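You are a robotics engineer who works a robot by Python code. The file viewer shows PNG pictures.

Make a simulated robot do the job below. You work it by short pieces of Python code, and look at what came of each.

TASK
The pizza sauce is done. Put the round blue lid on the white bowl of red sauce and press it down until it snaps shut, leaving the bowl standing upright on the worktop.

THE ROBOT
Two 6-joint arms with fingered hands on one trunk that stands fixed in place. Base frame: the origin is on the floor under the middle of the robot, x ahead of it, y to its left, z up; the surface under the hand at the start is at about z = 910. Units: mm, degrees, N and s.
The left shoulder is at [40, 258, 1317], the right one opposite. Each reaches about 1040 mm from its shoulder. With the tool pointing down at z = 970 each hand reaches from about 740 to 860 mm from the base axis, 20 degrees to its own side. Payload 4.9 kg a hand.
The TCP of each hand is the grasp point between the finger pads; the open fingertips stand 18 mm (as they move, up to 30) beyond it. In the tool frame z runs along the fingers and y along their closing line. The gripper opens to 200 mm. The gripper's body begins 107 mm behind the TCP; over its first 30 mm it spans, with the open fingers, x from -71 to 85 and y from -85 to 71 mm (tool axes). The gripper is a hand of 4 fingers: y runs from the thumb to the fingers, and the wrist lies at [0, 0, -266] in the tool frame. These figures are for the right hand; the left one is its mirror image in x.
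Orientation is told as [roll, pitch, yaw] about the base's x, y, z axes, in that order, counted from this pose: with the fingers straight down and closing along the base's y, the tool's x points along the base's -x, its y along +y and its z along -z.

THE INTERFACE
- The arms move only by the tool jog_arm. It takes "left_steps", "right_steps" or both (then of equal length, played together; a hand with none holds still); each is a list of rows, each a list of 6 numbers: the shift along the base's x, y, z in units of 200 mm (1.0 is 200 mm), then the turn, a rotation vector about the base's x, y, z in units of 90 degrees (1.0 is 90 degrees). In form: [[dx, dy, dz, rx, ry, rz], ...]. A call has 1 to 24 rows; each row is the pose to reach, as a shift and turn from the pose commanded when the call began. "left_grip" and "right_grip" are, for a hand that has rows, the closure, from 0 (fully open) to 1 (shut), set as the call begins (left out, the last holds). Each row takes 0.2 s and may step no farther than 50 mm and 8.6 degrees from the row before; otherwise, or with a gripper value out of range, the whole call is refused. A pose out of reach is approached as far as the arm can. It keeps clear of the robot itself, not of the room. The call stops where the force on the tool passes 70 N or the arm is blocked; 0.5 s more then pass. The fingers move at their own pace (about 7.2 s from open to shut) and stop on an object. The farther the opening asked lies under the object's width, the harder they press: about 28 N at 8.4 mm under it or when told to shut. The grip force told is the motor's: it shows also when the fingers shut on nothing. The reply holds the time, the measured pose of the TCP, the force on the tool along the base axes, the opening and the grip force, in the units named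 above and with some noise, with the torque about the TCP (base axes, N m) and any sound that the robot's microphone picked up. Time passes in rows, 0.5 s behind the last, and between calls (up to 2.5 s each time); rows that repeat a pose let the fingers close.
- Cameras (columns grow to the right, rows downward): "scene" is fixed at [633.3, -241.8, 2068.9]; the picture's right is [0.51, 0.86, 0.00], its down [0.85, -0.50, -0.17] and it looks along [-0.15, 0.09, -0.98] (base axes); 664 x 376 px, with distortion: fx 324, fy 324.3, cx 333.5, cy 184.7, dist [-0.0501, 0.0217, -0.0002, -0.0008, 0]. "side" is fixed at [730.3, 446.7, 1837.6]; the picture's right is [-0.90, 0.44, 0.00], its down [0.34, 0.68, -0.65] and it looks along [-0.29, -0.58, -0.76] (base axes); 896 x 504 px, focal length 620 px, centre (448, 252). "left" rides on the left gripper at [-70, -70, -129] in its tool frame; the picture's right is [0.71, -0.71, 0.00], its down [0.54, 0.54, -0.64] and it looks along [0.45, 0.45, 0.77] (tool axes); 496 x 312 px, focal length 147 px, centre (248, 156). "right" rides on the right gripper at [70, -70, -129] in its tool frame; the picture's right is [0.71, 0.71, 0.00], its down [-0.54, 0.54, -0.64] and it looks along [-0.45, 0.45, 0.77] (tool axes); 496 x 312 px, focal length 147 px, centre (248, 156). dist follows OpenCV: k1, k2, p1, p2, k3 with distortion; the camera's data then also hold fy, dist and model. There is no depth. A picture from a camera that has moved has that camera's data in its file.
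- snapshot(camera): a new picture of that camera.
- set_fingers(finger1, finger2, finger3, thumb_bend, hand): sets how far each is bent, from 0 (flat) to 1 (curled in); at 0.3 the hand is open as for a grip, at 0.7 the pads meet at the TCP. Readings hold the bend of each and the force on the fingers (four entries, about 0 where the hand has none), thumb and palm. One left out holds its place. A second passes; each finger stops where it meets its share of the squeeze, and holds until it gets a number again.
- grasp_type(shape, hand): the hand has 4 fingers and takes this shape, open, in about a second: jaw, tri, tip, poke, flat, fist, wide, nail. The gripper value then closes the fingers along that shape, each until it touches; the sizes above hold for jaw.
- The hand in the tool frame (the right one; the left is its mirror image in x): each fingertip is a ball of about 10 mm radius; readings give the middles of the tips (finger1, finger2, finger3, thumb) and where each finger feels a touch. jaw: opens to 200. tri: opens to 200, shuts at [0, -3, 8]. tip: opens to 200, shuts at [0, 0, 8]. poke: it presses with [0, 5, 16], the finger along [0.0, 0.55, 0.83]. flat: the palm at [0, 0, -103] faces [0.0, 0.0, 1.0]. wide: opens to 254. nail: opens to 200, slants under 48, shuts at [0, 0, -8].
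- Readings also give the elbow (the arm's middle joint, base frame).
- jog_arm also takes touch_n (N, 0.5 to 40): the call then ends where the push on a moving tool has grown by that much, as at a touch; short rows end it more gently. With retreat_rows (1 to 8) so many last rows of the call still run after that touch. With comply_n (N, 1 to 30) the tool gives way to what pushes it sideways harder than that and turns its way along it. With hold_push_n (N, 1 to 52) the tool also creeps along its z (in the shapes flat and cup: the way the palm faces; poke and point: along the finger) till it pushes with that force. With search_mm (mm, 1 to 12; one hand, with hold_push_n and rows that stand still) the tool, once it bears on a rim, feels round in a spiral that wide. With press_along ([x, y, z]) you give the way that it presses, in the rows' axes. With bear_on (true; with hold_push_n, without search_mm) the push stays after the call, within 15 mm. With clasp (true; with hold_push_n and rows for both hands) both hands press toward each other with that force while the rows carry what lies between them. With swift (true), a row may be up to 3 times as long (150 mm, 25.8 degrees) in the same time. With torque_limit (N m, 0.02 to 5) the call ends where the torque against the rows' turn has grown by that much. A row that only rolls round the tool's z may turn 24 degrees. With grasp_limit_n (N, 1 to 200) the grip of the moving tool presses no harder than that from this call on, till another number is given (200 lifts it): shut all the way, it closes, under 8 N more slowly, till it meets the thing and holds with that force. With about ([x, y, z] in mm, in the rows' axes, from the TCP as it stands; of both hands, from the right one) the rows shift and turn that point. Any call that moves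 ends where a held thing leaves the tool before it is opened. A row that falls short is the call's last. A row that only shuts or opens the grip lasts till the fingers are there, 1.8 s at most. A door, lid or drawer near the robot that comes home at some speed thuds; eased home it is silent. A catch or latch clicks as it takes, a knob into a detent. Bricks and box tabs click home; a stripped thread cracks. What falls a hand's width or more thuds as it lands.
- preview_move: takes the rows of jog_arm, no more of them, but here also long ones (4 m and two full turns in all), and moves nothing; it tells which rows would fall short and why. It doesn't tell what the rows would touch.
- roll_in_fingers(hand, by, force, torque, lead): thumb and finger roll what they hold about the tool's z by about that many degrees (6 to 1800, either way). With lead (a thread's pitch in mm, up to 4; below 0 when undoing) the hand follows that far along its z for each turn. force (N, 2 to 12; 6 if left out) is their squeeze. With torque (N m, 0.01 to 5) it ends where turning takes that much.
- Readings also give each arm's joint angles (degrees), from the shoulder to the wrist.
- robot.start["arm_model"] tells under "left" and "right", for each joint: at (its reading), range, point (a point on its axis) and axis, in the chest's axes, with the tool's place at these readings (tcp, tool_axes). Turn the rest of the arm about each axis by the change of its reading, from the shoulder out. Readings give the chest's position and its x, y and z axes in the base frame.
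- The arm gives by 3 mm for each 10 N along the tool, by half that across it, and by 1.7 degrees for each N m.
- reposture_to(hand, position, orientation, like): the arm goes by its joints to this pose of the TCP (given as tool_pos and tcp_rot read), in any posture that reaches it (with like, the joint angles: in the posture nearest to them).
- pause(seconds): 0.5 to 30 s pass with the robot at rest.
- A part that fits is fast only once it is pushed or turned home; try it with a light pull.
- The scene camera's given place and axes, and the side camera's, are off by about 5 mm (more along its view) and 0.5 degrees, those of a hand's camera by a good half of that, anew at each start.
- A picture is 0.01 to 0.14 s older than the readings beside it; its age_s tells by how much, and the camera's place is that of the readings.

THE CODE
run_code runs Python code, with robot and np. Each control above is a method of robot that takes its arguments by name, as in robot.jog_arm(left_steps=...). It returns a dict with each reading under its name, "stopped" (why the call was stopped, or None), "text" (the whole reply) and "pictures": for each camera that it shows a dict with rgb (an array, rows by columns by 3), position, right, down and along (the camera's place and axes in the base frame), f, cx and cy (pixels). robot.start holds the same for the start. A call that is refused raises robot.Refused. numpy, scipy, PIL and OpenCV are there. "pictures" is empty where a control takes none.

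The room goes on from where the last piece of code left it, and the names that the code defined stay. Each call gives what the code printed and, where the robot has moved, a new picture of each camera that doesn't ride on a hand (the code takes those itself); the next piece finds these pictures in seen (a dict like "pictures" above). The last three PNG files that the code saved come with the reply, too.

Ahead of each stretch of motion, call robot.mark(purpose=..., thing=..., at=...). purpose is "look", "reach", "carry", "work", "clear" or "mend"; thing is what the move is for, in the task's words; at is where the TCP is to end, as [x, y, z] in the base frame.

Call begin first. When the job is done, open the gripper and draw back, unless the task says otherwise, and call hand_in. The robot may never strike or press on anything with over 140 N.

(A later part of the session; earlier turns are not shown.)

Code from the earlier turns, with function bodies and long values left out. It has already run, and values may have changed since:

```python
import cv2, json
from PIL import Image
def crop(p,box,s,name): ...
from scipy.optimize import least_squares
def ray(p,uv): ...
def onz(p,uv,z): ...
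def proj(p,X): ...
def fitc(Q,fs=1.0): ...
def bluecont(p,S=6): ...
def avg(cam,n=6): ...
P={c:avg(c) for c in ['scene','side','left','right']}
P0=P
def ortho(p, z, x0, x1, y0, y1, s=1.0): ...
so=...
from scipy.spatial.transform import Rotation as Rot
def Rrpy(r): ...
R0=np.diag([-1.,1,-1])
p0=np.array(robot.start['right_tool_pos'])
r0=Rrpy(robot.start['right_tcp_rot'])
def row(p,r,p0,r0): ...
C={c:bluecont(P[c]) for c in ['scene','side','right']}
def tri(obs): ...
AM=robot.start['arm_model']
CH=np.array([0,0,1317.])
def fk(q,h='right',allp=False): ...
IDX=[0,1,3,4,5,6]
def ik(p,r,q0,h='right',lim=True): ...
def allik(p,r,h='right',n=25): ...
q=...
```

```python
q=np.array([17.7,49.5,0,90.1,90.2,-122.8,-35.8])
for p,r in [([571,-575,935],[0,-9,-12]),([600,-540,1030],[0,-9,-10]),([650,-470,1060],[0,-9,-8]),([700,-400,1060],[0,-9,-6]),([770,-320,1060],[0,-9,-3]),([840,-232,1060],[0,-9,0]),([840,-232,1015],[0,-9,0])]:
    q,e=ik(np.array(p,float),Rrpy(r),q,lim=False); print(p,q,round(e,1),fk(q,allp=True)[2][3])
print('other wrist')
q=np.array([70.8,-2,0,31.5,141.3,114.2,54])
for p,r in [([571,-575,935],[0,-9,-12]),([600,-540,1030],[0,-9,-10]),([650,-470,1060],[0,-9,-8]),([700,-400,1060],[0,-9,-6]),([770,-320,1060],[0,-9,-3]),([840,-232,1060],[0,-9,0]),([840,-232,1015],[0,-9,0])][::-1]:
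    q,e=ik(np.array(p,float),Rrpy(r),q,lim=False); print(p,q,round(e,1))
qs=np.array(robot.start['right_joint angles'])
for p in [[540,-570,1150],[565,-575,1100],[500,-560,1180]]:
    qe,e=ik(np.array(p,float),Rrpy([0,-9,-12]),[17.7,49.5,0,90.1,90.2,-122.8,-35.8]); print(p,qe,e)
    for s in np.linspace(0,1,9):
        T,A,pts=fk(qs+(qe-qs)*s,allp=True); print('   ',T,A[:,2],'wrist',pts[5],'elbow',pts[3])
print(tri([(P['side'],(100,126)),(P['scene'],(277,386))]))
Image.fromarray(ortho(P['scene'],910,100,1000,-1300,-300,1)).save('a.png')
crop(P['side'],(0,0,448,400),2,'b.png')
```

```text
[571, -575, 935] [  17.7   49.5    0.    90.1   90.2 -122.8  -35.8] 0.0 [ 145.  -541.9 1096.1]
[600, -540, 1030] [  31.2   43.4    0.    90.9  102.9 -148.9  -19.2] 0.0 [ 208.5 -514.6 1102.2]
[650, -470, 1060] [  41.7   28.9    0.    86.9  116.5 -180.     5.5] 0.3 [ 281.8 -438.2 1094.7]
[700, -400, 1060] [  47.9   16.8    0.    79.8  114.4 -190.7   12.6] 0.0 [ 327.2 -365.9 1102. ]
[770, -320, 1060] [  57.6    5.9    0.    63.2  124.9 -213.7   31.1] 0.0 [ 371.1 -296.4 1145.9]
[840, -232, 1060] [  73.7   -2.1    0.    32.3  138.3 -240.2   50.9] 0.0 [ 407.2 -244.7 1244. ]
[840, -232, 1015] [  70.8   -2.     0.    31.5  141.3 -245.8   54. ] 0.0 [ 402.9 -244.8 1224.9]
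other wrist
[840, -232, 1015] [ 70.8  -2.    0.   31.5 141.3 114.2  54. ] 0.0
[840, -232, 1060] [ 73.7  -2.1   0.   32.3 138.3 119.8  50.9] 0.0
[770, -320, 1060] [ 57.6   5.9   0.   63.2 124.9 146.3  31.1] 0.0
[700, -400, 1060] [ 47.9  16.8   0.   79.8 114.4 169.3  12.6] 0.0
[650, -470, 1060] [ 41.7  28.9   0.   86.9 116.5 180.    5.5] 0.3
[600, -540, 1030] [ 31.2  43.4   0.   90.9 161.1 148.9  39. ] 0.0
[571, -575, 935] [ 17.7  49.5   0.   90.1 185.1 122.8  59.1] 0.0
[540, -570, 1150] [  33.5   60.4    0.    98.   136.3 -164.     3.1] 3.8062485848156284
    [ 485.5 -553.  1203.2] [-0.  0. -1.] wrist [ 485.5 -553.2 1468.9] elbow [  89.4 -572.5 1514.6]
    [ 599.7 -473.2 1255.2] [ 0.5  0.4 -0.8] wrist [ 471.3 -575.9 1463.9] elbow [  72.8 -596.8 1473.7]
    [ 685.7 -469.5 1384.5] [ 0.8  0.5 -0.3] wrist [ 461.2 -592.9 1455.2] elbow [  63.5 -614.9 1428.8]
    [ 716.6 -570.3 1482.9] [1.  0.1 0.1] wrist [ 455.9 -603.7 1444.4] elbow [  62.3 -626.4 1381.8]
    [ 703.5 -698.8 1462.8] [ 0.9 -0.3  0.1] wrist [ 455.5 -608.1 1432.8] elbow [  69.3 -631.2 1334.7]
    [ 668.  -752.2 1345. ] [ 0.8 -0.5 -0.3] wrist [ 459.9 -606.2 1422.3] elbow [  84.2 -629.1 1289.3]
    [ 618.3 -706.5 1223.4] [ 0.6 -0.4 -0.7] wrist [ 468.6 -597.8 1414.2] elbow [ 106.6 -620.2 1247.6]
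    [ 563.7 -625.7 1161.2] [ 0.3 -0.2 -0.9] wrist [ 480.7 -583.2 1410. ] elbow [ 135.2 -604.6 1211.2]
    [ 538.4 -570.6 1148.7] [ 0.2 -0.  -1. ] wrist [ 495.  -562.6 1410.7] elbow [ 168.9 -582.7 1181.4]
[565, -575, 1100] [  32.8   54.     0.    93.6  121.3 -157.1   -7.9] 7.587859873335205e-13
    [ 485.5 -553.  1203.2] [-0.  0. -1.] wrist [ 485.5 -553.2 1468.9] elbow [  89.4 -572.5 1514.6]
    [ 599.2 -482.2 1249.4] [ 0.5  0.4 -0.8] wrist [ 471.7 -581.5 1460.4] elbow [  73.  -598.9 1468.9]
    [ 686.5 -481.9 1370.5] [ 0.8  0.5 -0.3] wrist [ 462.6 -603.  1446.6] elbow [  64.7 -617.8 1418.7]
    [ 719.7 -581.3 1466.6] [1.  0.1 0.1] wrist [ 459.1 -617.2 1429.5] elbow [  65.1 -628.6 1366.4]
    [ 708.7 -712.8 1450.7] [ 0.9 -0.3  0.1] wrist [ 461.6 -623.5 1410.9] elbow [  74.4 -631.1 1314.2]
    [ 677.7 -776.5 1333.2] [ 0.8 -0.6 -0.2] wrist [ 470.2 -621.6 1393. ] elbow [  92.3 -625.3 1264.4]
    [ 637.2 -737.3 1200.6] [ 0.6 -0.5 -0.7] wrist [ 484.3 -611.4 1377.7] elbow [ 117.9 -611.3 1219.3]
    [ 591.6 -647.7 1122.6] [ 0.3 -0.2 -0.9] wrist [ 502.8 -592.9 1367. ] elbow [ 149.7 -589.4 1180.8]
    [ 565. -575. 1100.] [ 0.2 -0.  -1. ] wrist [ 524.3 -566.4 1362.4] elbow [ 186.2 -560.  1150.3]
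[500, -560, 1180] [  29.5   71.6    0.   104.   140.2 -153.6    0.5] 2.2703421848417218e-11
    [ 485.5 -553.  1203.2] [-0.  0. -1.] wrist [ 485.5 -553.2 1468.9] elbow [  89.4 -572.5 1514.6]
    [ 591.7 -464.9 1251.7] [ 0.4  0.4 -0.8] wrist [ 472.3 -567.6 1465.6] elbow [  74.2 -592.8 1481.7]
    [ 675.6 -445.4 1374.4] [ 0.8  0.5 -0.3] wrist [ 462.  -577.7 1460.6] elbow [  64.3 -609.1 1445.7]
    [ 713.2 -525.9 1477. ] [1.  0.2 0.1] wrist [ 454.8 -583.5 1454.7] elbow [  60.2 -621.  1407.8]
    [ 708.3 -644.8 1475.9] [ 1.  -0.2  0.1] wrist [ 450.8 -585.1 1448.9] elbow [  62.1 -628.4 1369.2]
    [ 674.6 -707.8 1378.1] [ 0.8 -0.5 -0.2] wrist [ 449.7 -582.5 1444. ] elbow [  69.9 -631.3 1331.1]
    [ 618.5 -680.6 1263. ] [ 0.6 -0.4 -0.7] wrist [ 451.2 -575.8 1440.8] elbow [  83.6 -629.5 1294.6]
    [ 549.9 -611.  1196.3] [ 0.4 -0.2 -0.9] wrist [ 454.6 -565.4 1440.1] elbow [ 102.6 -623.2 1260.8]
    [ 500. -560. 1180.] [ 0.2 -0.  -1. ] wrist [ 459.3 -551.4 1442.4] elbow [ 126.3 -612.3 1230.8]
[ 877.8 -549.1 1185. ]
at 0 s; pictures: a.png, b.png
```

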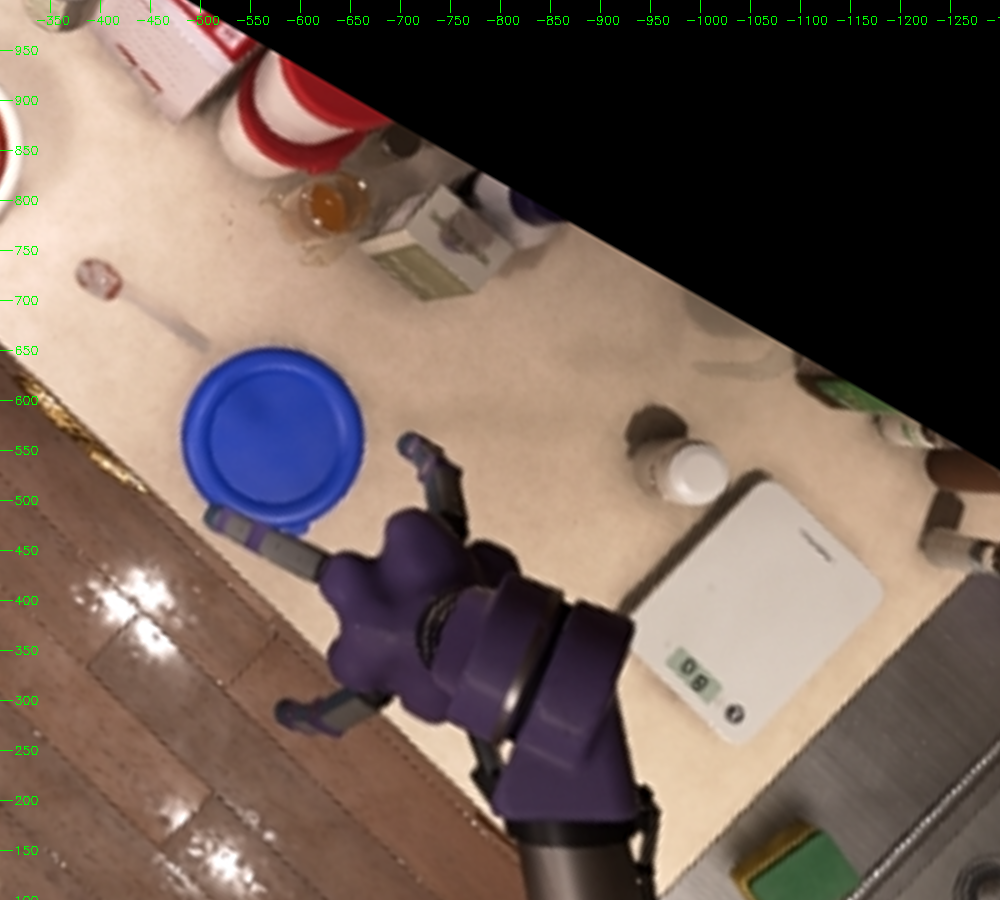

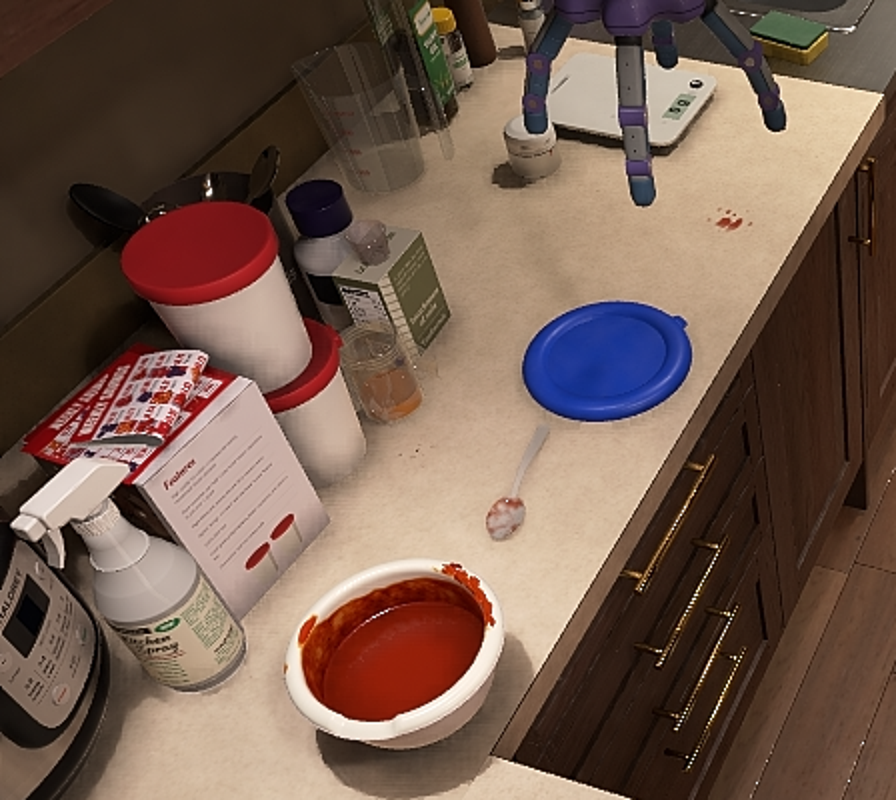

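```python
def qA(p,r,q0=[45,15,0,70,70,-130,-30]): return ik(np.array(p,float),Rrpy(r),q0)
for z in [980,1010,1045]:
    print('z',z,'x=',list(range(600,861,30)))
    for y in range(-560,-230,40):
        out=[]
        for x in range(600,861,30):
            yaw=np.degrees(np.arctan2(y+258,x-40))*0.5
            q,e=qA([x,y,z],[0,-10,yaw]); out.append('%5d'%q[5] if e<0.5 else '    .')
        print(y,''.join(out))
g=lambda a:(255*(a/255.)**0.5).astype(np.uint8)
crop(g(P['side']['rgb']),(0,0,448,252),2,'a.png')
crop(g(P['right']['rgb']),(0,0,496,312),2,'b.png')
crop(g(P['scene']['rgb']),(0,0,664,376),2,'c.png')
```

```text
z 980 x= [600, 630, 660, 690, 720, 750, 780, 810, 840]
-560  -133 -134 -133 -130 -125 -119 -109    .    .
-520  -138 -139 -137 -134 -129 -123 -115 -100    .
-480  -144 -144 -142 -138 -133 -127 -119 -109    .
-440  -151 -149 -146 -142 -136 -130 -123 -113    .
-400  -159 -155 -150 -145 -139 -132 -125 -116 -101
-360     . -162 -155 -148 -141 -135 -127 -119 -106
-320     .    . -158 -150 -143 -136 -128 -120 -108
-280     .    . -160 -151 -144 -137 -129 -121 -109
-240     .    . -160 -151 -144 -137 -129 -121 -109
z 1010 x= [600, 630, 660, 690, 720, 750, 780, 810, 840]
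-560  -139 -140 -139 -135 -130 -123 -114    .    .
-520  -145 -145 -144 -140 -135 -128 -120 -105    .
-480  -152 -151 -149 -144 -138 -132 -124 -113    .
-440  -161 -159 -154 -148 -142 -135 -127 -118    .
-400     .    . -160 -152 -145 -138 -130 -121 -107
-360     .    .    . -156 -148 -140 -132 -123 -111
-320     .    .    . -159 -150 -142 -133 -124 -113
-280     .    .    . -161 -151 -142 -134 -125 -114
-240     .    .    . -161 -151 -143 -134 -125 -114
z 1045 x= [600, 630, 660, 690, 720, 750, 780, 810, 840]
-560  -147 -148 -146 -142 -136 -129 -118    .    .
-520  -154 -155 -152 -147 -141 -133 -124 -110    .
-480     . -163 -158 -152 -145 -138 -129 -118    .
-440     .    .    . -158 -149 -141 -132 -122    .
-400     .    .    . -163 -153 -144 -135 -126 -111
-360     .    .    .    . -157 -147 -138 -128 -115
-320     .    .    .    . -159 -149 -139 -129 -117
-280     .    .    .    . -161 -150 -140 -130 -118
-240     .    .    .    . -161 -150 -140 -130 -118
at 0 s; pictures: a.png, b.png, c.png
```

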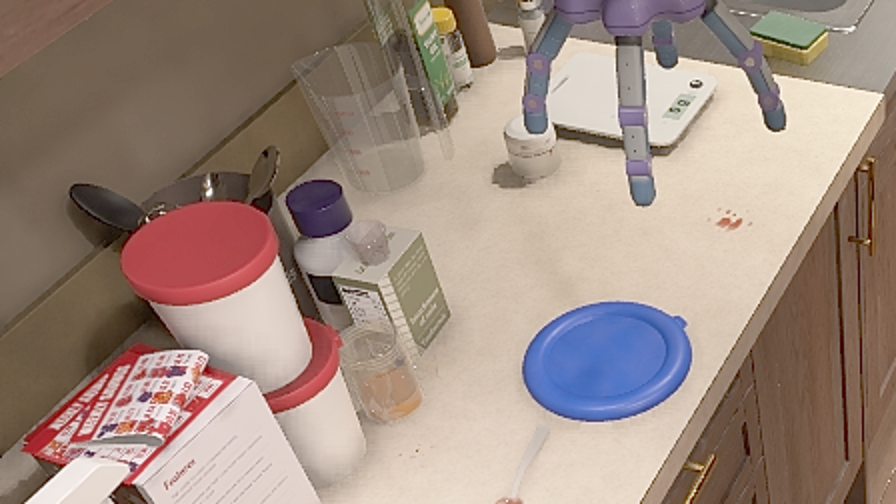

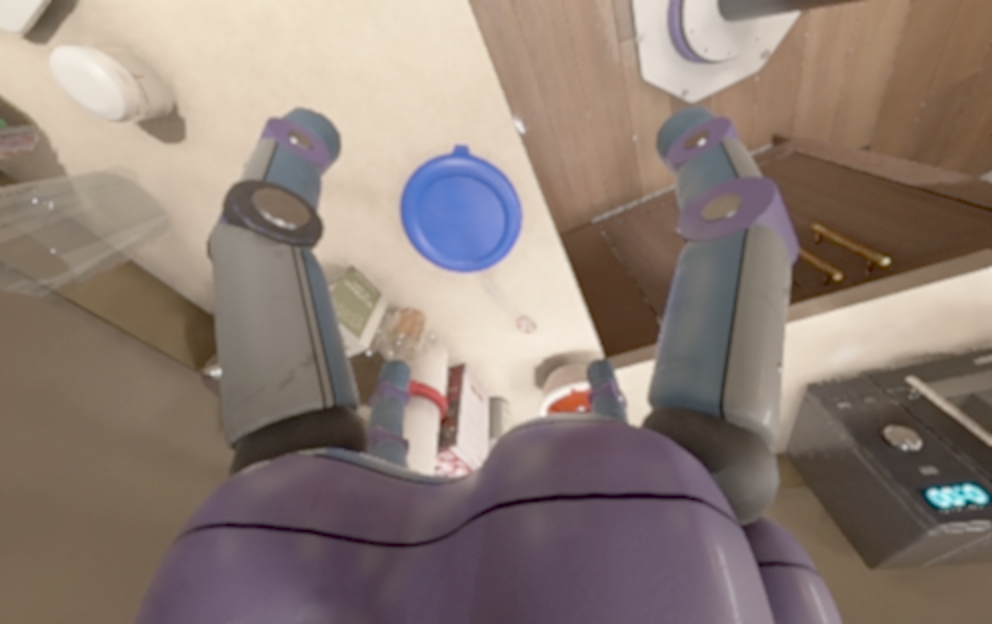

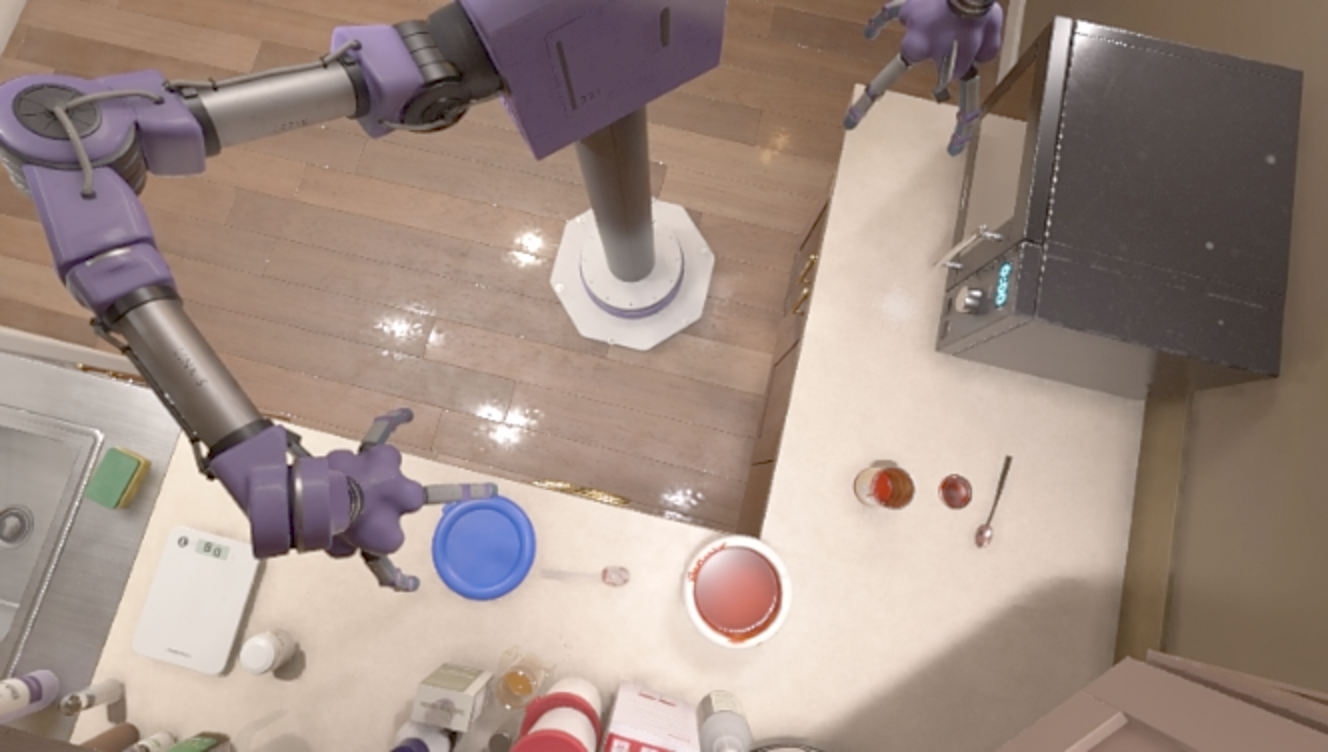

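```python
pe=[505,-572,1165]; re=[0,-12,-20]
qe,e=qA(pe,re,[30,65,0,100,120,-145,-10]); print(qe,e)
robot.mark(purpose='reach',thing='round blue lid',at=[573,-576,934])
try:
    r=robot.reposture_to(hand='right',position=pe,orientation=re,like=[float(v) for v in qe])
    print(r['text'])
except robot.Refused as ex:
    print('refused',ex)
```

```text
[  20.4   81.8    0.   105.6  126.  -127.7  -10. ] 8.15926007660966e-13
refused it found no way there; nothing moved
at 0 s; pictures: scene, side
```

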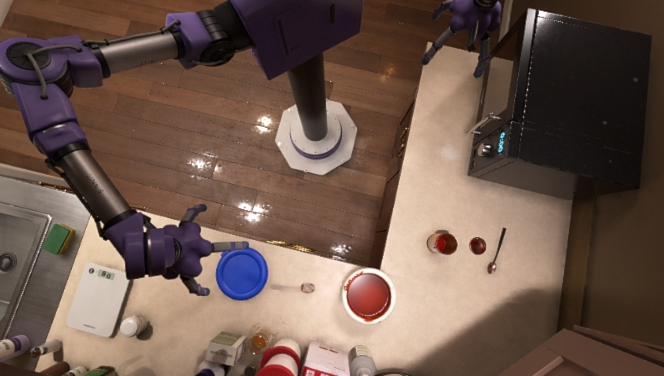

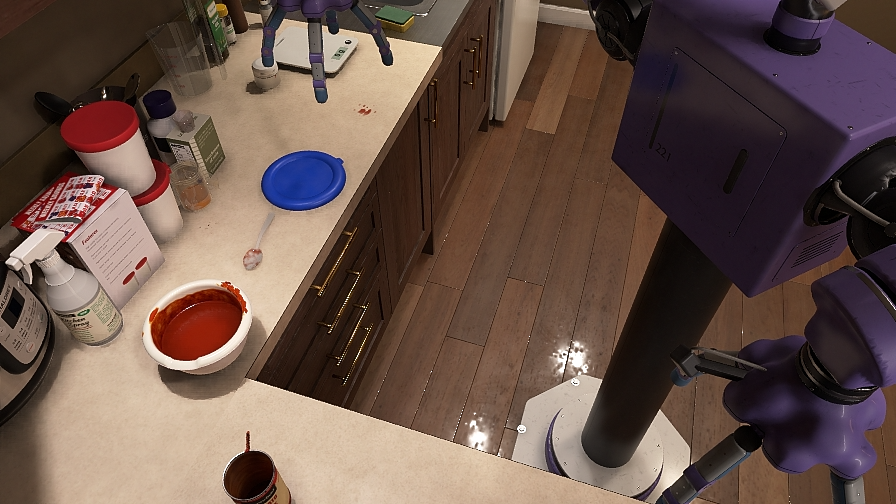

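```python
from scipy.optimize import minimize
HP=np.array([[120,0,18],[-120,0,18],[0,120,18],[0,-120,18],[90,-90,-129],[0,0,-266]])
def leg(qa,qb,n=13):
    out=[fk(qa+(qb-qa)*s,allp=True) for s in np.linspace(0,1,n)]
    T=np.array([o[0] for o in out]); H=np.array([o[0]+HP@o[1].T for o in out])
    d=T[-1]-T[0]; t=np.clip((T-T[0])@d/(d@d),0,1); dev=np.linalg.norm(T-T[0]-t[:,None]*d,axis=1).max()
    sink=min(T[0,2],T[-1,2])-T[:,2].min()
    L=np.linalg.norm(np.diff(H,axis=0),axis=2).sum(0).mean()
    nn=((H[...,0]-H[...,1])*0.7071).max()
    return dict(dev=dev,sink=sink,L=L,n=nn,zmin=H[...,2].min(),T=T,out=out)
pe=[568,-576,1040]; re=[0,-9,-10]
qe,e=qA(pe,re,[30,50,0,92,100,-140,-20]); print(qe,e,{k:v for k,v in leg(qs,qe).items() if k not in('T','out')})
def cost(x):
    q=np.zeros(7); q[IDX]=x; c=0
    for a,b in [(qs,q),(q,qe)]:
        l=leg(a,b,9); c+=l['L']+0.5*np.abs(a-b).max()+5*max(0,l['dev']-150)+5*max(0,l['sink']-20)+5*max(0,l['n']-915)+5*max(0,1000-l['zmin'])
    return c+5*max(0,20-abs(q[5]))
res=[]
for x0 in [[-30,110,100,0,-25,20],[-20,100,110,-20,25,40]]:
    s=minimize(cost,x0,method='Powell',options=dict(maxfev=700,xtol=0.5,ftol=1e-3)); q=np.zeros(7); q[IDX]=s.x; res.append(q); print(s.fun,q)
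    for a,b in [(qs,q),(q,qe)]:
        l=leg(a,b,7); print({k:round(v) for k,v in l.items() if k not in('T','out')})
        for o in l['out']: print('    ',o[0],o[1][:,2],o[2][5],o[2][3])
```

```text
[  25.9   54.     0.    93.2  107.2 -140.   -24. ] 5.618988914130823e-13 {'dev': np.float64(350.0390632983689), 'sink': np.float64(0.0), 'L': np.float64(937.8726528316311), 'n': np.float64(1084.7247546918397), 'zmin': np.float64(1003.4507157900412)}
949.9325947014187 [  4.7  70.9   0.  135.9  43.1 -75.9 -49.3]
{'dev': 134, 'sink': 17, 'L': 548, 'n': 847, 'zmin': 1126}
     [ 485.5 -553.  1203.2] [-0.  0. -1.] [ 485.5 -553.2 1468.9] [  89.4 -572.5 1514.6]
     [ 557.8 -437.9 1186.6] [ 0.3  0.4 -0.9] [ 472.6 -538.1 1417.5] [  81.2 -599.  1466.7]
     [ 617.4 -348.2 1239.4] [ 0.6  0.6 -0.5] [ 458.4 -512.3 1375.1] [  75.5 -617.9 1415. ]
     [ 657.9 -326.8 1310.5] [ 0.8  0.6 -0.1] [ 442.2 -478.6 1342.9] [  72.7 -628.7 1360.9]
     [ 676.2 -360.3 1337.4] [1.  0.3 0.1] [ 423.3 -440.3 1321.6] [  73.  -631.1 1305.8]
     [ 666.5 -397.9 1298.1] [ 1.  0. -0.] [ 401.1 -400.6 1310.6] [  76.4 -625.1 1251.1]
     [ 622.8 -401.3 1221.2] [ 0.9 -0.1 -0.3] [ 374.9 -362.3 1308.7] [  82.7 -610.8 1198.2]
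{'dev': 44, 'sink': 0, 'L': 277, 'n': 915, 'zmin': 1003}
     [ 622.8 -401.3 1221.2] [ 0.9 -0.1 -0.3] [ 374.9 -362.3 1308.7] [  82.7 -610.8 1198.2]
     [ 629.2 -467.3 1185.5] [ 0.8 -0.3 -0.5] [ 407.6 -396.9 1314.1] [  92.4 -604.4 1184. ]
     [ 623.6 -516.8 1148.4] [ 0.7 -0.3 -0.6] [ 436.8 -432.8 1317.7] [ 103.9 -597.1 1170.9]
     [ 610.7 -549.8 1113.4] [ 0.6 -0.3 -0.8] [ 462.8 -469.  1318.8] [ 117.1 -589.  1159.2]
     [ 595.  -568.4 1083. ] [ 0.4 -0.2 -0.9] [ 486.2 -504.5 1316.8] [ 131.9 -580.1 1149. ]
     [ 580.  -575.9 1058.6] [ 0.3 -0.1 -1. ] [ 507.4 -538.  1311.3] [ 148.  -570.4 1140.5]
     [ 568. -576. 1040.] [ 0.2 -0.  -1. ] [ 527.  -568.8 1302.4] [ 165.3 -560.  1133.9]
942.9362089559066 [ -8.3  79.5   0.  143.4  40.1 -76.1 -25.8]
{'dev': 146, 'sink': 0, 'L': 536, 'n': 847, 'zmin': 1040}
     [ 485.5 -553.  1203.2] [-0.  0. -1.] [ 485.5 -553.2 1468.9] [  89.4 -572.5 1514.6]
     [ 547.4 -432.6 1167. ] [ 0.3  0.4 -0.9] [ 474.9 -527.2 1404.4] [  87.6 -595.2 1473.4]
     [ 596.6 -330.8 1193. ] [ 0.5  0.6 -0.6] [ 457.2 -492.7 1351.1] [  84.7 -612.6 1429.7]
     [ 632.1 -290.9 1240. ] [ 0.7  0.6 -0.3] [ 433.3 -452.6 1310.1] [  80.6 -624.4 1384.2]
     [ 647.5 -308.1 1253.7] [ 0.9  0.4 -0.1] [ 403.8 -410.2 1281.9] [  75.6 -630.4 1337.7]
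     [ 628.5 -342.2 1212.9] [ 1.   0.1 -0.2] [ 369.5 -368.5 1266. ] [  69.5 -630.6 1291. ]
     [ 567.2 -358.8 1142.4] [ 0.9 -0.1 -0.4] [ 331.2 -330.2 1261.2] [  62.5 -625.  1244.7]
{'dev': 40, 'sink': 0, 'L': 281, 'n': 915, 'zmin': 1000}
     [ 567.2 -358.8 1142.4] [ 0.9 -0.1 -0.4] [ 331.2 -330.2 1261.2] [  62.5 -625.  1244.7]
     [ 585.8 -443.5 1128.3] [ 0.8 -0.3 -0.5] [ 375.4 -369.2 1272.6] [  68.4 -618.9 1220.4]
     [ 588.1 -509.2 1109.5] [ 0.7 -0.4 -0.7] [ 413.8 -411.3 1284.5] [  79.3 -610.9 1197.2]
     [ 582.  -553.  1088.3] [ 0.5 -0.4 -0.8] [ 446.8 -454.3 1294.7] [  94.9 -600.9 1176.3]
     [ 573.9 -576.1 1067.9] [ 0.4 -0.3 -0.9] [ 475.7 -496.3 1301.6] [ 114.9 -589.  1158.2]
     [ 568.4 -582.3 1051.3] [ 0.2 -0.2 -1. ] [ 501.9 -535.1 1304.2] [ 138.6 -575.4 1143.9]
     [ 568. -576. 1040.] [ 0.2 -0.  -1. ] [ 527.  -568.8 1302.4] [ 165.3 -560.  1133.9]
at 0 s; pictures: none, as the robot has not moved
```

```python
qv=res[0]; T,A=fk(qv); rv=Rot.from_matrix(A@R0.T).as_euler('xyz',degrees=True); print(T,rv)
robot.mark(purpose='reach',thing='round blue lid',at=[573,-576,934])
try:
    r=robot.reposture_to(hand='right',position=[float(v) for v in T],orientation=[float(v) for v in rv],like=[float(v) for v in qv])
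    print(r['text'])
except robot.Refused as ex:
    print('refused',ex)
```

```text
[ 622.8 -401.3 1221.2] [-61.5 -46.4  59.6]
t: 6.1
left_tool_pos: [329.1, 361.8, 1203.5]
left_tcp_rot: [0.0, 0.0, -0.1]
left_contact_force: [0.1, -0.7, 0.9]
left_moment: [0.03, -0.01, 0.0]
left_width: 200.0
left_gripper_force: 0.1
left_shape: jaw
left_bend: [0.3, 0.3, 0.3, 0.3]
left_finger forces: [0.1, 0.0, 0.0, 0.0, 0.0, 0.0]
left_fingertips: [[-109.9, 0.1, 7.8], [-0.6, 110.2, 8.0], [110.4, -0.3, 8.6], [0.2, -110.3, 8.7]]
left_joint angles: [27.5, 90.9, 0.0, 137.1, 163.9, -138.0, -167.3]
left_elbow: [67.0, 632.0, 1338.9]
right_tool_pos: [620.9, -401.1, 1221.3]
right_tcp_rot: [-61.5, -46.3, 59.6]
right_contact_force: [0.5, 0.7, 0.3]
right_moment: [0.01, -0.02, 0.02]
right_width: 199.8
right_gripper_force: 0.1
right_shape: jaw
right_bend: [0.3, 0.3, 0.3, 0.3]
right_finger forces: [0.0, 0.1, 0.0, 0.1, 0.0, 0.0]
right_fingertips: [[109.6, 0.0, 7.8], [0.2, 108.6, 7.6], [-108.9, 0.1, 7.6], [-0.5, -110.3, 8.0]]
right_joint angles: [-7.6, 109.0, 0.0, 136.0, 34.1, -60.5, -14.5]
right_elbow: [91.0, -612.6, 1430.8]
chest position: [0.4, 0.6, 1316.4]
chest axes: [[1.0, 0.0, 0.0001], [0.0, 1.0, 0.0003], [-0.0001, -0.0003, 1.0]]
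at 6 s; pictures: scene, side
```

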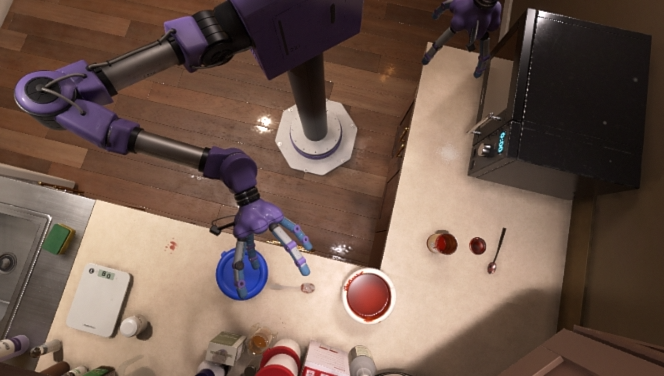

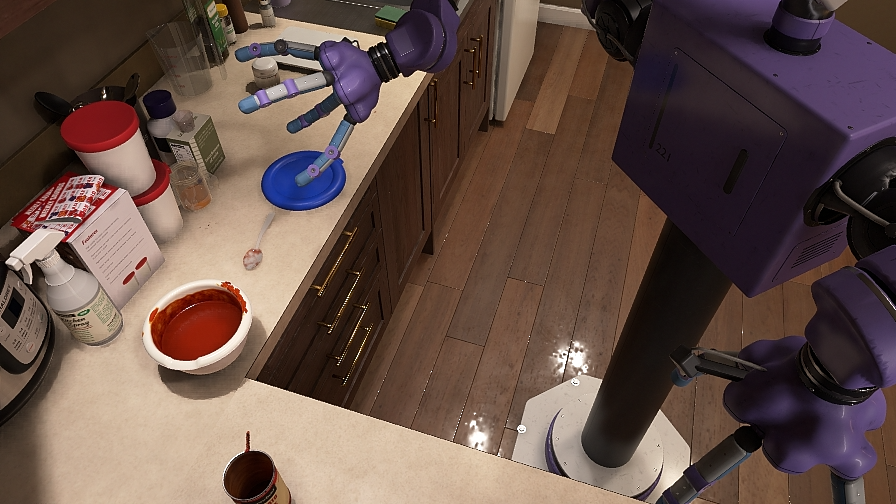

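```python
CAL=[]  # pictures with known fingertips, for calibrating the fixed cameras
def state():
    return robot.snapshot(camera='scene')
s=state(); P1={c:avg(c,4) for c in ['scene','side','right']}; S1=s
qc=np.array(s['right_joint angles'])
pe=[568,-576,1030]; re=[0,-9,-10]
for sol in allik(pe,Rrpy(re),n=30):
    l=leg(qc,sol,9); print(sol,{k:round(v) for k,v in l.items() if k not in('T','out')})
qe,e=qA(pe,re,[30,50,0,92,100,-140,-20])
for o in leg(qc,qe,9)['out']: print('    ',o[0],o[1][:,2],o[2][5],o[2][3])
print(fk(qc)[0])
crop(g(P1['right']['rgb']),(0,0,496,312),2,'b.png')
```

```text
Traceback (most recent call last):
  File "code11", line 6, in <module>
    qc=np.array(s['right_joint angles'])
                ~^^^^^^^^^^^^^^^^^^^^^^
KeyError: 'right_joint angles'
at 6 s; pictures: none, as the robot has not moved
```

```python
S1=r
qc=np.array(r['right_joint angles'])
pe=[568,-576,1030]; re=[0,-9,-10]
for sol in allik(pe,Rrpy(re),n=30):
    l=leg(qc,sol,9); print(sol,{k:round(v) for k,v in l.items() if k not in('T','out')})
qe,e=qA(pe,re,[30,50,0,92,100,-140,-20])
for o in leg(qc,qe,9)['out']: print('    ',o[0],o[1][:,2],o[2][5],o[2][3])
print(fk(qc)[0])
crop(g(P1['right']['rgb']),(0,0,496,312),2,'b.png')
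```

```text
[-30.6 126.1   0.   93.1 -73.3  57.1  89.3] {'dev': 89, 'sink': 0, 'L': 404, 'n': 908, 'zmin': 984}
[-30.6 126.1   0.   93.1 137.1 -57.1 -60.2] {'dev': 16, 'sink': 1, 'L': 290, 'n': 908, 'zmin': 988}
[  24.8   53.9    0.    93.1  105.4 -137.9  -25.6] {'dev': 143, 'sink': 0, 'L': 406, 'n': 962, 'zmin': 993}
     [ 622.3 -401.2 1220.9] [ 0.9 -0.1 -0.3] [ 374.5 -361.9 1308.5] [  88.5 -610.9 1433.1]
     [ 630.6 -483.9 1234.7] [ 0.9 -0.3 -0.3] [ 397.1 -394.  1324.1] [  77.5 -623.  1393.1]
     [ 624.  -554.3 1229. ] [ 0.8 -0.5 -0.4] [ 416.3 -427.7 1335.9] [  72.4 -629.7 1351.3]
     [ 609.2 -606.6 1206.4] [ 0.7 -0.5 -0.5] [ 433.2 -461.3 1342.5] [  73.5 -631.1 1308.8]
     [ 592.4 -637.5 1172.2] [ 0.5 -0.5 -0.6] [ 449.  -493.3 1343.2] [  80.7 -627.1 1267. ]
     [ 577.9 -647.1 1132.5] [ 0.4 -0.5 -0.8] [ 465.  -521.8 1337.8] [  93.7 -617.8 1227.2]
     [ 568.4 -637.5 1093. ] [ 0.3 -0.3 -0.9] [ 482.8 -545.  1326.9] [ 112.1 -603.3 1190.5]
     [ 565.1 -612.5 1058. ] [ 0.2 -0.2 -1. ] [ 503.2 -561.1 1311.3] [ 135.2 -583.8 1158.2]
     [ 568. -576. 1030.] [ 0.2 -0.  -1. ] [ 527.  -568.8 1292.4] [ 162.  -559.5 1131. ]
[ 622.3 -401.2 1220.9]
at 6 s; pictures: b.png
```

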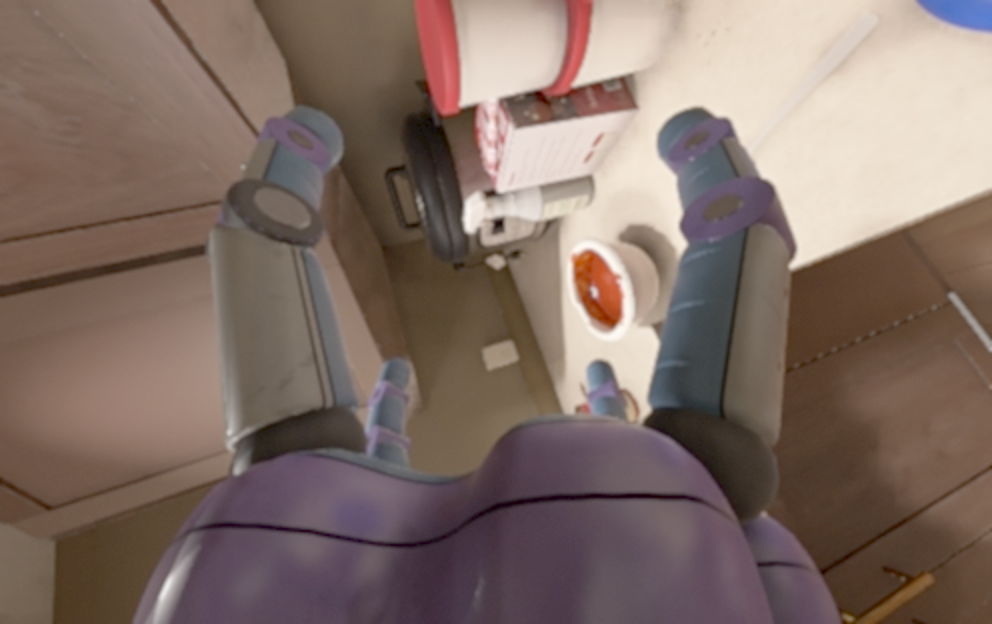

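```python
pe=[560,-565,1025]; re=[0,-9,-10]
qe,e=qA(pe,re,[30,50,0,92,100,-140,-20]); print(qe,{k:round(v) for k,v in leg(qc,qe,15).items() if k not in('T','out')})
robot.mark(purpose='reach',thing='round blue lid',at=[573,-576,934])
try:
    r=robot.reposture_to(hand='right',position=pe,orientation=re,like=[float(v) for v in qe])
    print('\n'.join(l for l in r['text'].split('\n') if not l.startswith(('left','chest'))))
    S2=r; P2={c:avg(c,4) for c in ['scene','side','right']}
    crop(P2['right'],(0,0,496,312),2,'b.png')
except robot.Refused as ex:
    print('refused',ex)
```

```text
[  22.3   55.     0.    95.8  105.9 -136.1  -24.4] {'dev': 139, 'sink': 0, 'L': 393, 'n': 950, 'zmin': 988}
t: 9.6
right_tool_pos: [560.1, -565.2, 1024.2]
right_tcp_rot: [0.0, -8.9, -10.1]
right_contact_force: [-0.1, -1.4, -0.3]
right_moment: [-0.01, 0.02, 0.02]
right_width: 199.8
right_gripper_force: 0.1
right_shape: jaw
right_bend: [0.3, 0.3, 0.3, 0.3]
right_finger forces: [0.1, 0.0, 0.1, 0.0, 0.0, 0.0]
right_fingertips: [[109.6, 0.0, 7.8], [0.2, 108.6, 7.6], [-110.2, 0.1, 8.1], [-0.5, -110.3, 8.0]]
right_joint angles: [-29.5, 125.0, 0.0, 95.8, 134.0, -56.9, -57.1]
right_elbow: [174.5, -562.4, 1486.9]
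at 10 s; pictures: scene, side, b.png
```

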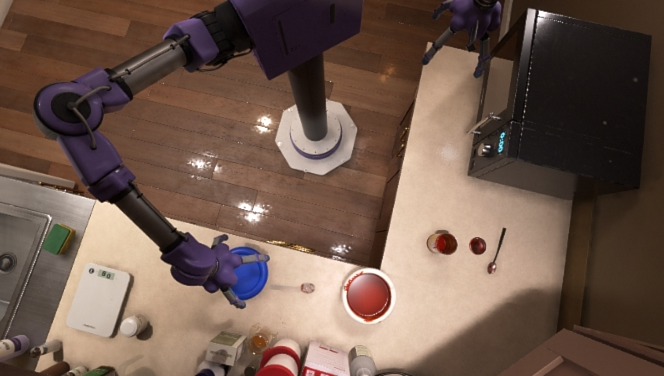

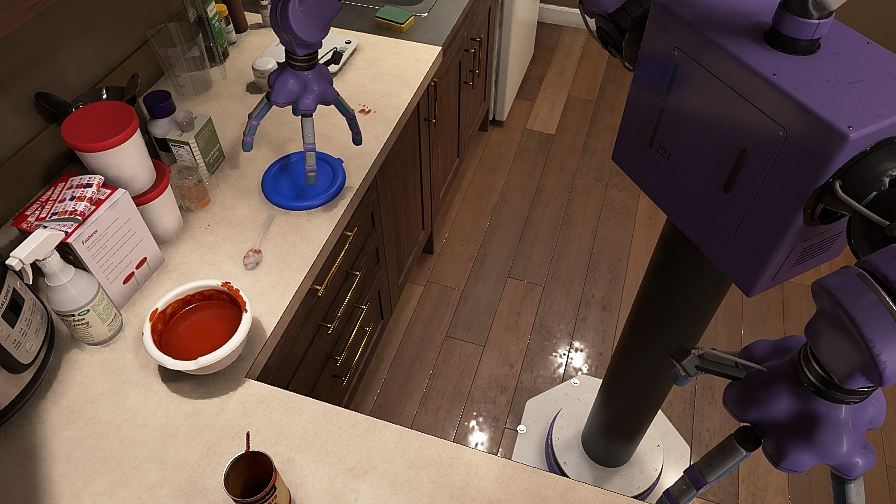

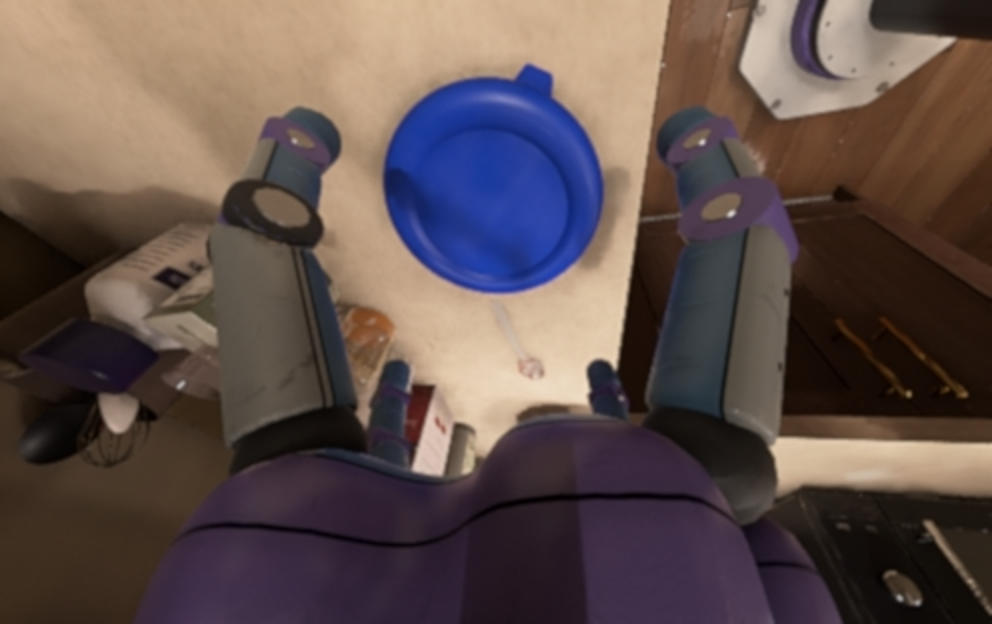

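```python
def show(r): print('\n'.join(l for l in r['text'].split('\n') if not l.startswith(('left','chest'))))
pc=np.array(pe,float); rc=Rrpy(re); qc=np.array(r['right_joint angles'])
for p,rr in [([640,-460,960],[0,-9,-10]),([660,-460,1010],[0,-9,-8]),([715,-415,1040],[0,-9,-6]),([780,-320,1045],[0,-9,-3]),([840,-232,1045],[0,-9,0])]:
    print(p,robot.preview_move(right_steps=[row(p,Rrpy(rr),pc,rc)])['text'].split('\n')[0])
for p in [[570,-565,1025],[575,-540,1025]]:
  for roll in [-10,-15,-20,-25,15]:
    rr=[roll,-9,-10]
    a,ea=ik(np.array(p,float),Rrpy(rr),qc,lim=False); b,eb=qA(p,rr,[30,50,0,92,100,-140,-20])
    print(p,roll,'up',a,'down',b,round(eb,1),{k:round(v) for k,v in leg(qc,b,15).items() if k not in('T','out')})
C2=bluecont(P2['right'])
for z in [910,915,920,925]:
    print(z,fitc(onz(P2['right'],C2,z)),fitc(onz(P0['right'],C['right'],z)))
crop(P2['right'],(180,20,320,160),7,'b.png')
```

```text
[640, -460, 960] right hand would fall short: row 1 (row 1: joint 2 at its end (1 is at the shoulder); short by 33.0 mm and 0.0 degrees; another posture of the arm reaches the last pose)
[660, -460, 1010] right hand would fall short: row 1 (row 1: joint 2 at its end (1 is at the shoulder); short by 41.0 mm and 1.0 degrees; another posture of the arm reaches the last pose)
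[715, -415, 1040] right hand would fall short: row 1 (row 1: joint 2 at its end (1 is at the shoulder); short by 110.0 mm and 3.0 degrees; another posture of the arm reaches the last pose)
[780, -320, 1045] right hand would fall short: row 1 (row 1: joint 2 at its end (1 is at the shoulder); short by 224.0 mm and 5.0 degrees; another posture of the arm reaches the last pose)
[840, -232, 1045] right hand would fall short: row 1 (row 1: joint 2 at its end (1 is at the shoulder); short by 328.0 mm and 8.0 degrees; another posture of the arm reaches the last pose)
[570, -565, 1025] -10 up [-33.9 134.5   0.   97.1 128.3 -54.5 -47.2] down [  26.2   45.5    0.    97.1   99.1 -152.7  -15.5] 0.0 {'dev': 99, 'sink': 26, 'L': 222, 'n': 904, 'zmin': 971}
[570, -565, 1025] -15 up [-35.5 138.3   0.   98.2 124.8 -54.8 -41.1] down [  26.8   41.7    0.    98.2   96.7 -160.3  -11.1] 0.0 {'dev': 109, 'sink': 35, 'L': 245, 'n': 905, 'zmin': 956}
[570, -565, 1025] -20 up [-37.3 142.2   0.   99.  121.9 -55.7 -35.1] down [  26.5   38.4    0.    99.2   91.4 -164.   -10.2] 3.7 {'dev': 118, 'sink': 44, 'L': 264, 'n': 906, 'zmin': 940}
[570, -565, 1025] -25 up [-39.3 146.1   0.   99.4 119.8 -57.  -29.4] down [  26.2   34.8    0.    99.8   82.  -164.   -13.3] 8.8 {'dev': 125, 'sink': 51, 'L': 282, 'n': 909, 'zmin': 923}
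[570, -565, 1025] 15 up [-31.4 120.5   0.   87.  155.9 -59.3 -78.5] down [  22.2   59.5    0.    87.   115.5 -123.8  -37.2] 0.0 {'dev': 76, 'sink': 0, 'L': 173, 'n': 916, 'zmin': 977}
[575, -540, 1025] -10 up [-35.  138.7   0.   98.5 130.3 -52.1 -46. ] down [  27.4   41.3    0.    98.5  101.9 -160.3   -8.6] 0.0 {'dev': 102, 'sink': 35, 'L': 248, 'n': 895, 'zmin': 965}
[575, -540, 1025] -15 up [-36.5 142.6   0.   99.3 127.  -52.6 -39.9] down [  26.9   38.5    0.    99.8   97.3 -164.    -7.3] 5.6 {'dev': 110, 'sink': 42, 'L': 265, 'n': 895, 'zmin': 949}
[575, -540, 1025] -20 up [-38.3 146.6   0.   99.9 124.5 -53.6 -34.1] down [  26.3   35.3    0.   100.7   88.6 -164.   -10.1] 13.1 {'dev': 117, 'sink': 49, 'L': 280, 'n': 895, 'zmin': 931}
[575, -540, 1025] -25 up [-40.2 150.6   0.  100.1 122.6 -55.2 -28.6] down [  26.4   30.8    0.   100.7   77.6 -164.   -14.1] 17.1 {'dev': 126, 'sink': 58, 'L': 304, 'n': 899, 'zmin': 912}
[575, -540, 1025] 15 up [-32.  123.2   0.   89.5 156.4 -56.4 -77.5] down [  22.9   56.8    0.    89.5  114.7 -126.   -33.2] 0.0 {'dev': 68, 'sink': 2, 'L': 179, 'n': 908, 'zmin': 975}
910 (array([ 578. , -574.2,   90.7]), np.float64(0.2782414428906179)) (array([ 575. , -575.5,   89. ]), np.float64(0.2777459990437734))
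915 (array([ 575.4, -575.1,   88.7]), np.float64(0.2723225600311707)) (array([ 572.8, -575.7,   87.9]), np.float64(0.2746171344753776))
920 (array([ 572.9, -576.1,   86.8]), np.float64(0.2663268209190477)) (array([ 570.7, -575.8,   86.9]), np.float64(0.27157948404694565))
925 (array([ 570.3, -577. ,   84.8]), np.float64(0.2599408042390934)) (array([ 568.5, -575.9,   85.8]), np.float64(0.26782791359903513))
at 10 s; pictures: scene, side, b.png
```

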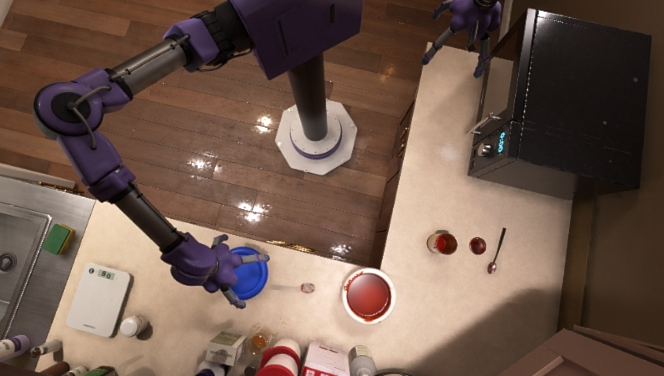

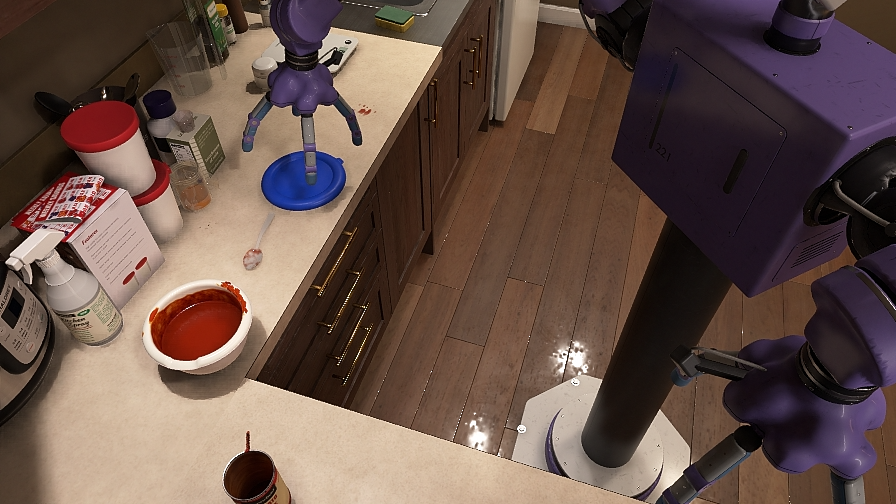

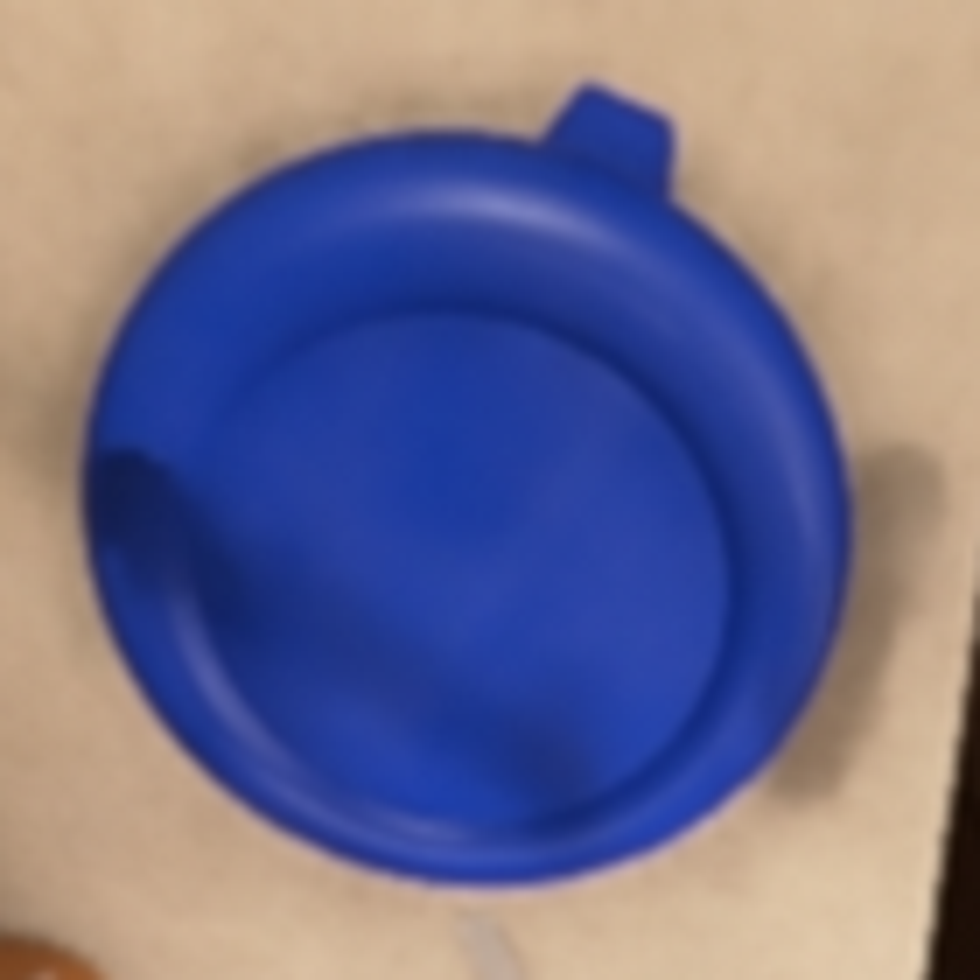

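```python
cands=[]
for x in [620,650,680]:
  for y in [-520,-500,-480,-460]:
    for roll,pitch in [(0,-9),(0,-15),(-6,-15),(0,-22),(-6,-22)]:
      for z in [1000]:
        rr=[roll,pitch,-10]
        b,eb=qA([x,y,z],rr,[30,35,0,90,90,-140,-20])
        if eb<0.1 and b[1]<31 and b[5]>-159:
            l=leg(qc,b,11); H=np.array([o[0]+HP@o[1].T for o in l['out']]).reshape(-1,3)
            cl=np.hypot(H[:,0]-878,H[:,1]+560).min()-75
            cands.append((np.hypot(x-574,y+576),[x,y,z],rr,b,{k:round(v) for k,v in l.items() if k not in('T','out')},round(cl)))
for c in sorted(cands,key=lambda c:c[0])[:14]: print(*c)
```

```text
107.48023074035522 [650, -500, 1000] [-6, -15, -10] [  32.1   30.6    0.    91.1   76.  -140.4  -28.3] {'dev': 96, 'sink': 37, 'L': 331, 'n': 928, 'zmin': 921} 41
119.88327656516567 [680, -520, 1000] [0, -9, -10] [  42.1   29.9    0.    74.6   79.4 -141.1  -34. ] {'dev': 133, 'sink': 30, 'L': 408, 'n': 979, 'zmin': 931} 6
119.88327656516567 [680, -520, 1000] [-6, -15, -10] [  37.1   29.2    0.    82.8   69.5 -135.   -36.1] {'dev': 120, 'sink': 34, 'L': 376, 'n': 970, 'zmin': 919} 6
122.44182292011173 [650, -480, 1000] [0, -9, -10] [  36.2   29.4    0.    85.6   88.3 -149.7  -21.6] {'dev': 98, 'sink': 36, 'L': 356, 'n': 923, 'zmin': 932} 48
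122.44182292011173 [650, -480, 1000] [-6, -15, -10] [  32.    28.1    0.    92.6   75.7 -143.1  -25.8] {'dev': 95, 'sink': 44, 'L': 344, 'n': 917, 'zmin': 916} 49
122.44182292011173 [650, -480, 1000] [-6, -22, -10] [  26.5   31.     0.    98.9   69.5 -130.9  -30.7] {'dev': 83, 'sink': 43, 'L': 313, 'n': 909, 'zmin': 907} 51
124.78781991845197 [620, -460, 1000] [0, -9, -10] [  31.4   30.7    0.    93.6   96.6 -155.7  -12.1] {'dev': 91, 'sink': 38, 'L': 326, 'n': 898, 'zmin': 935} 84
124.78781991845197 [620, -460, 1000] [-6, -15, -10] [  27.6   28.9    0.   100.1   82.2 -148.8  -17.7] {'dev': 93, 'sink': 49, 'L': 324, 'n': 895, 'zmin': 917} 85
130.43005788544295 [680, -500, 1000] [0, -9, -10] [  41.5   28.2    0.    76.7   79.9 -143.3  -30.9] {'dev': 123, 'sink': 35, 'L': 409, 'n': 968, 'zmin': 928} 13
130.43005788544295 [680, -500, 1000] [0, -15, -10] [  36.5   30.6    0.    83.4   76.6 -134.2  -34.8] {'dev': 105, 'sink': 31, 'L': 366, 'n': 958, 'zmin': 922} 13
130.43005788544295 [680, -500, 1000] [-6, -15, -10] [  36.8   27.1    0.    84.5   69.3 -137.3  -33.6] {'dev': 113, 'sink': 39, 'L': 383, 'n': 959, 'zmin': 914} 13
130.43005788544295 [680, -500, 1000] [-6, -22, -10] [  31.1   29.8    0.    91.3   65.  -126.8  -37. ] {'dev': 96, 'sink': 37, 'L': 343, 'n': 949, 'zmin': 907} 15
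138.67948658687772 [650, -460, 1000] [0, -9, -10] [  36.    27.2    0.    87.2   88.9 -152.6  -18.2] {'dev': 96, 'sink': 41, 'L': 367, 'n': 915, 'zmin': 929} 59
138.67948658687772 [650, -460, 1000] [0, -15, -10] [  31.3   29.7    0.    93.2   82.1 -140.9  -24.9] {'dev': 84, 'sink': 40, 'L': 335, 'n': 909, 'zmin': 920} 60
at 10 s; pictures: none, as the robot has not moved
```

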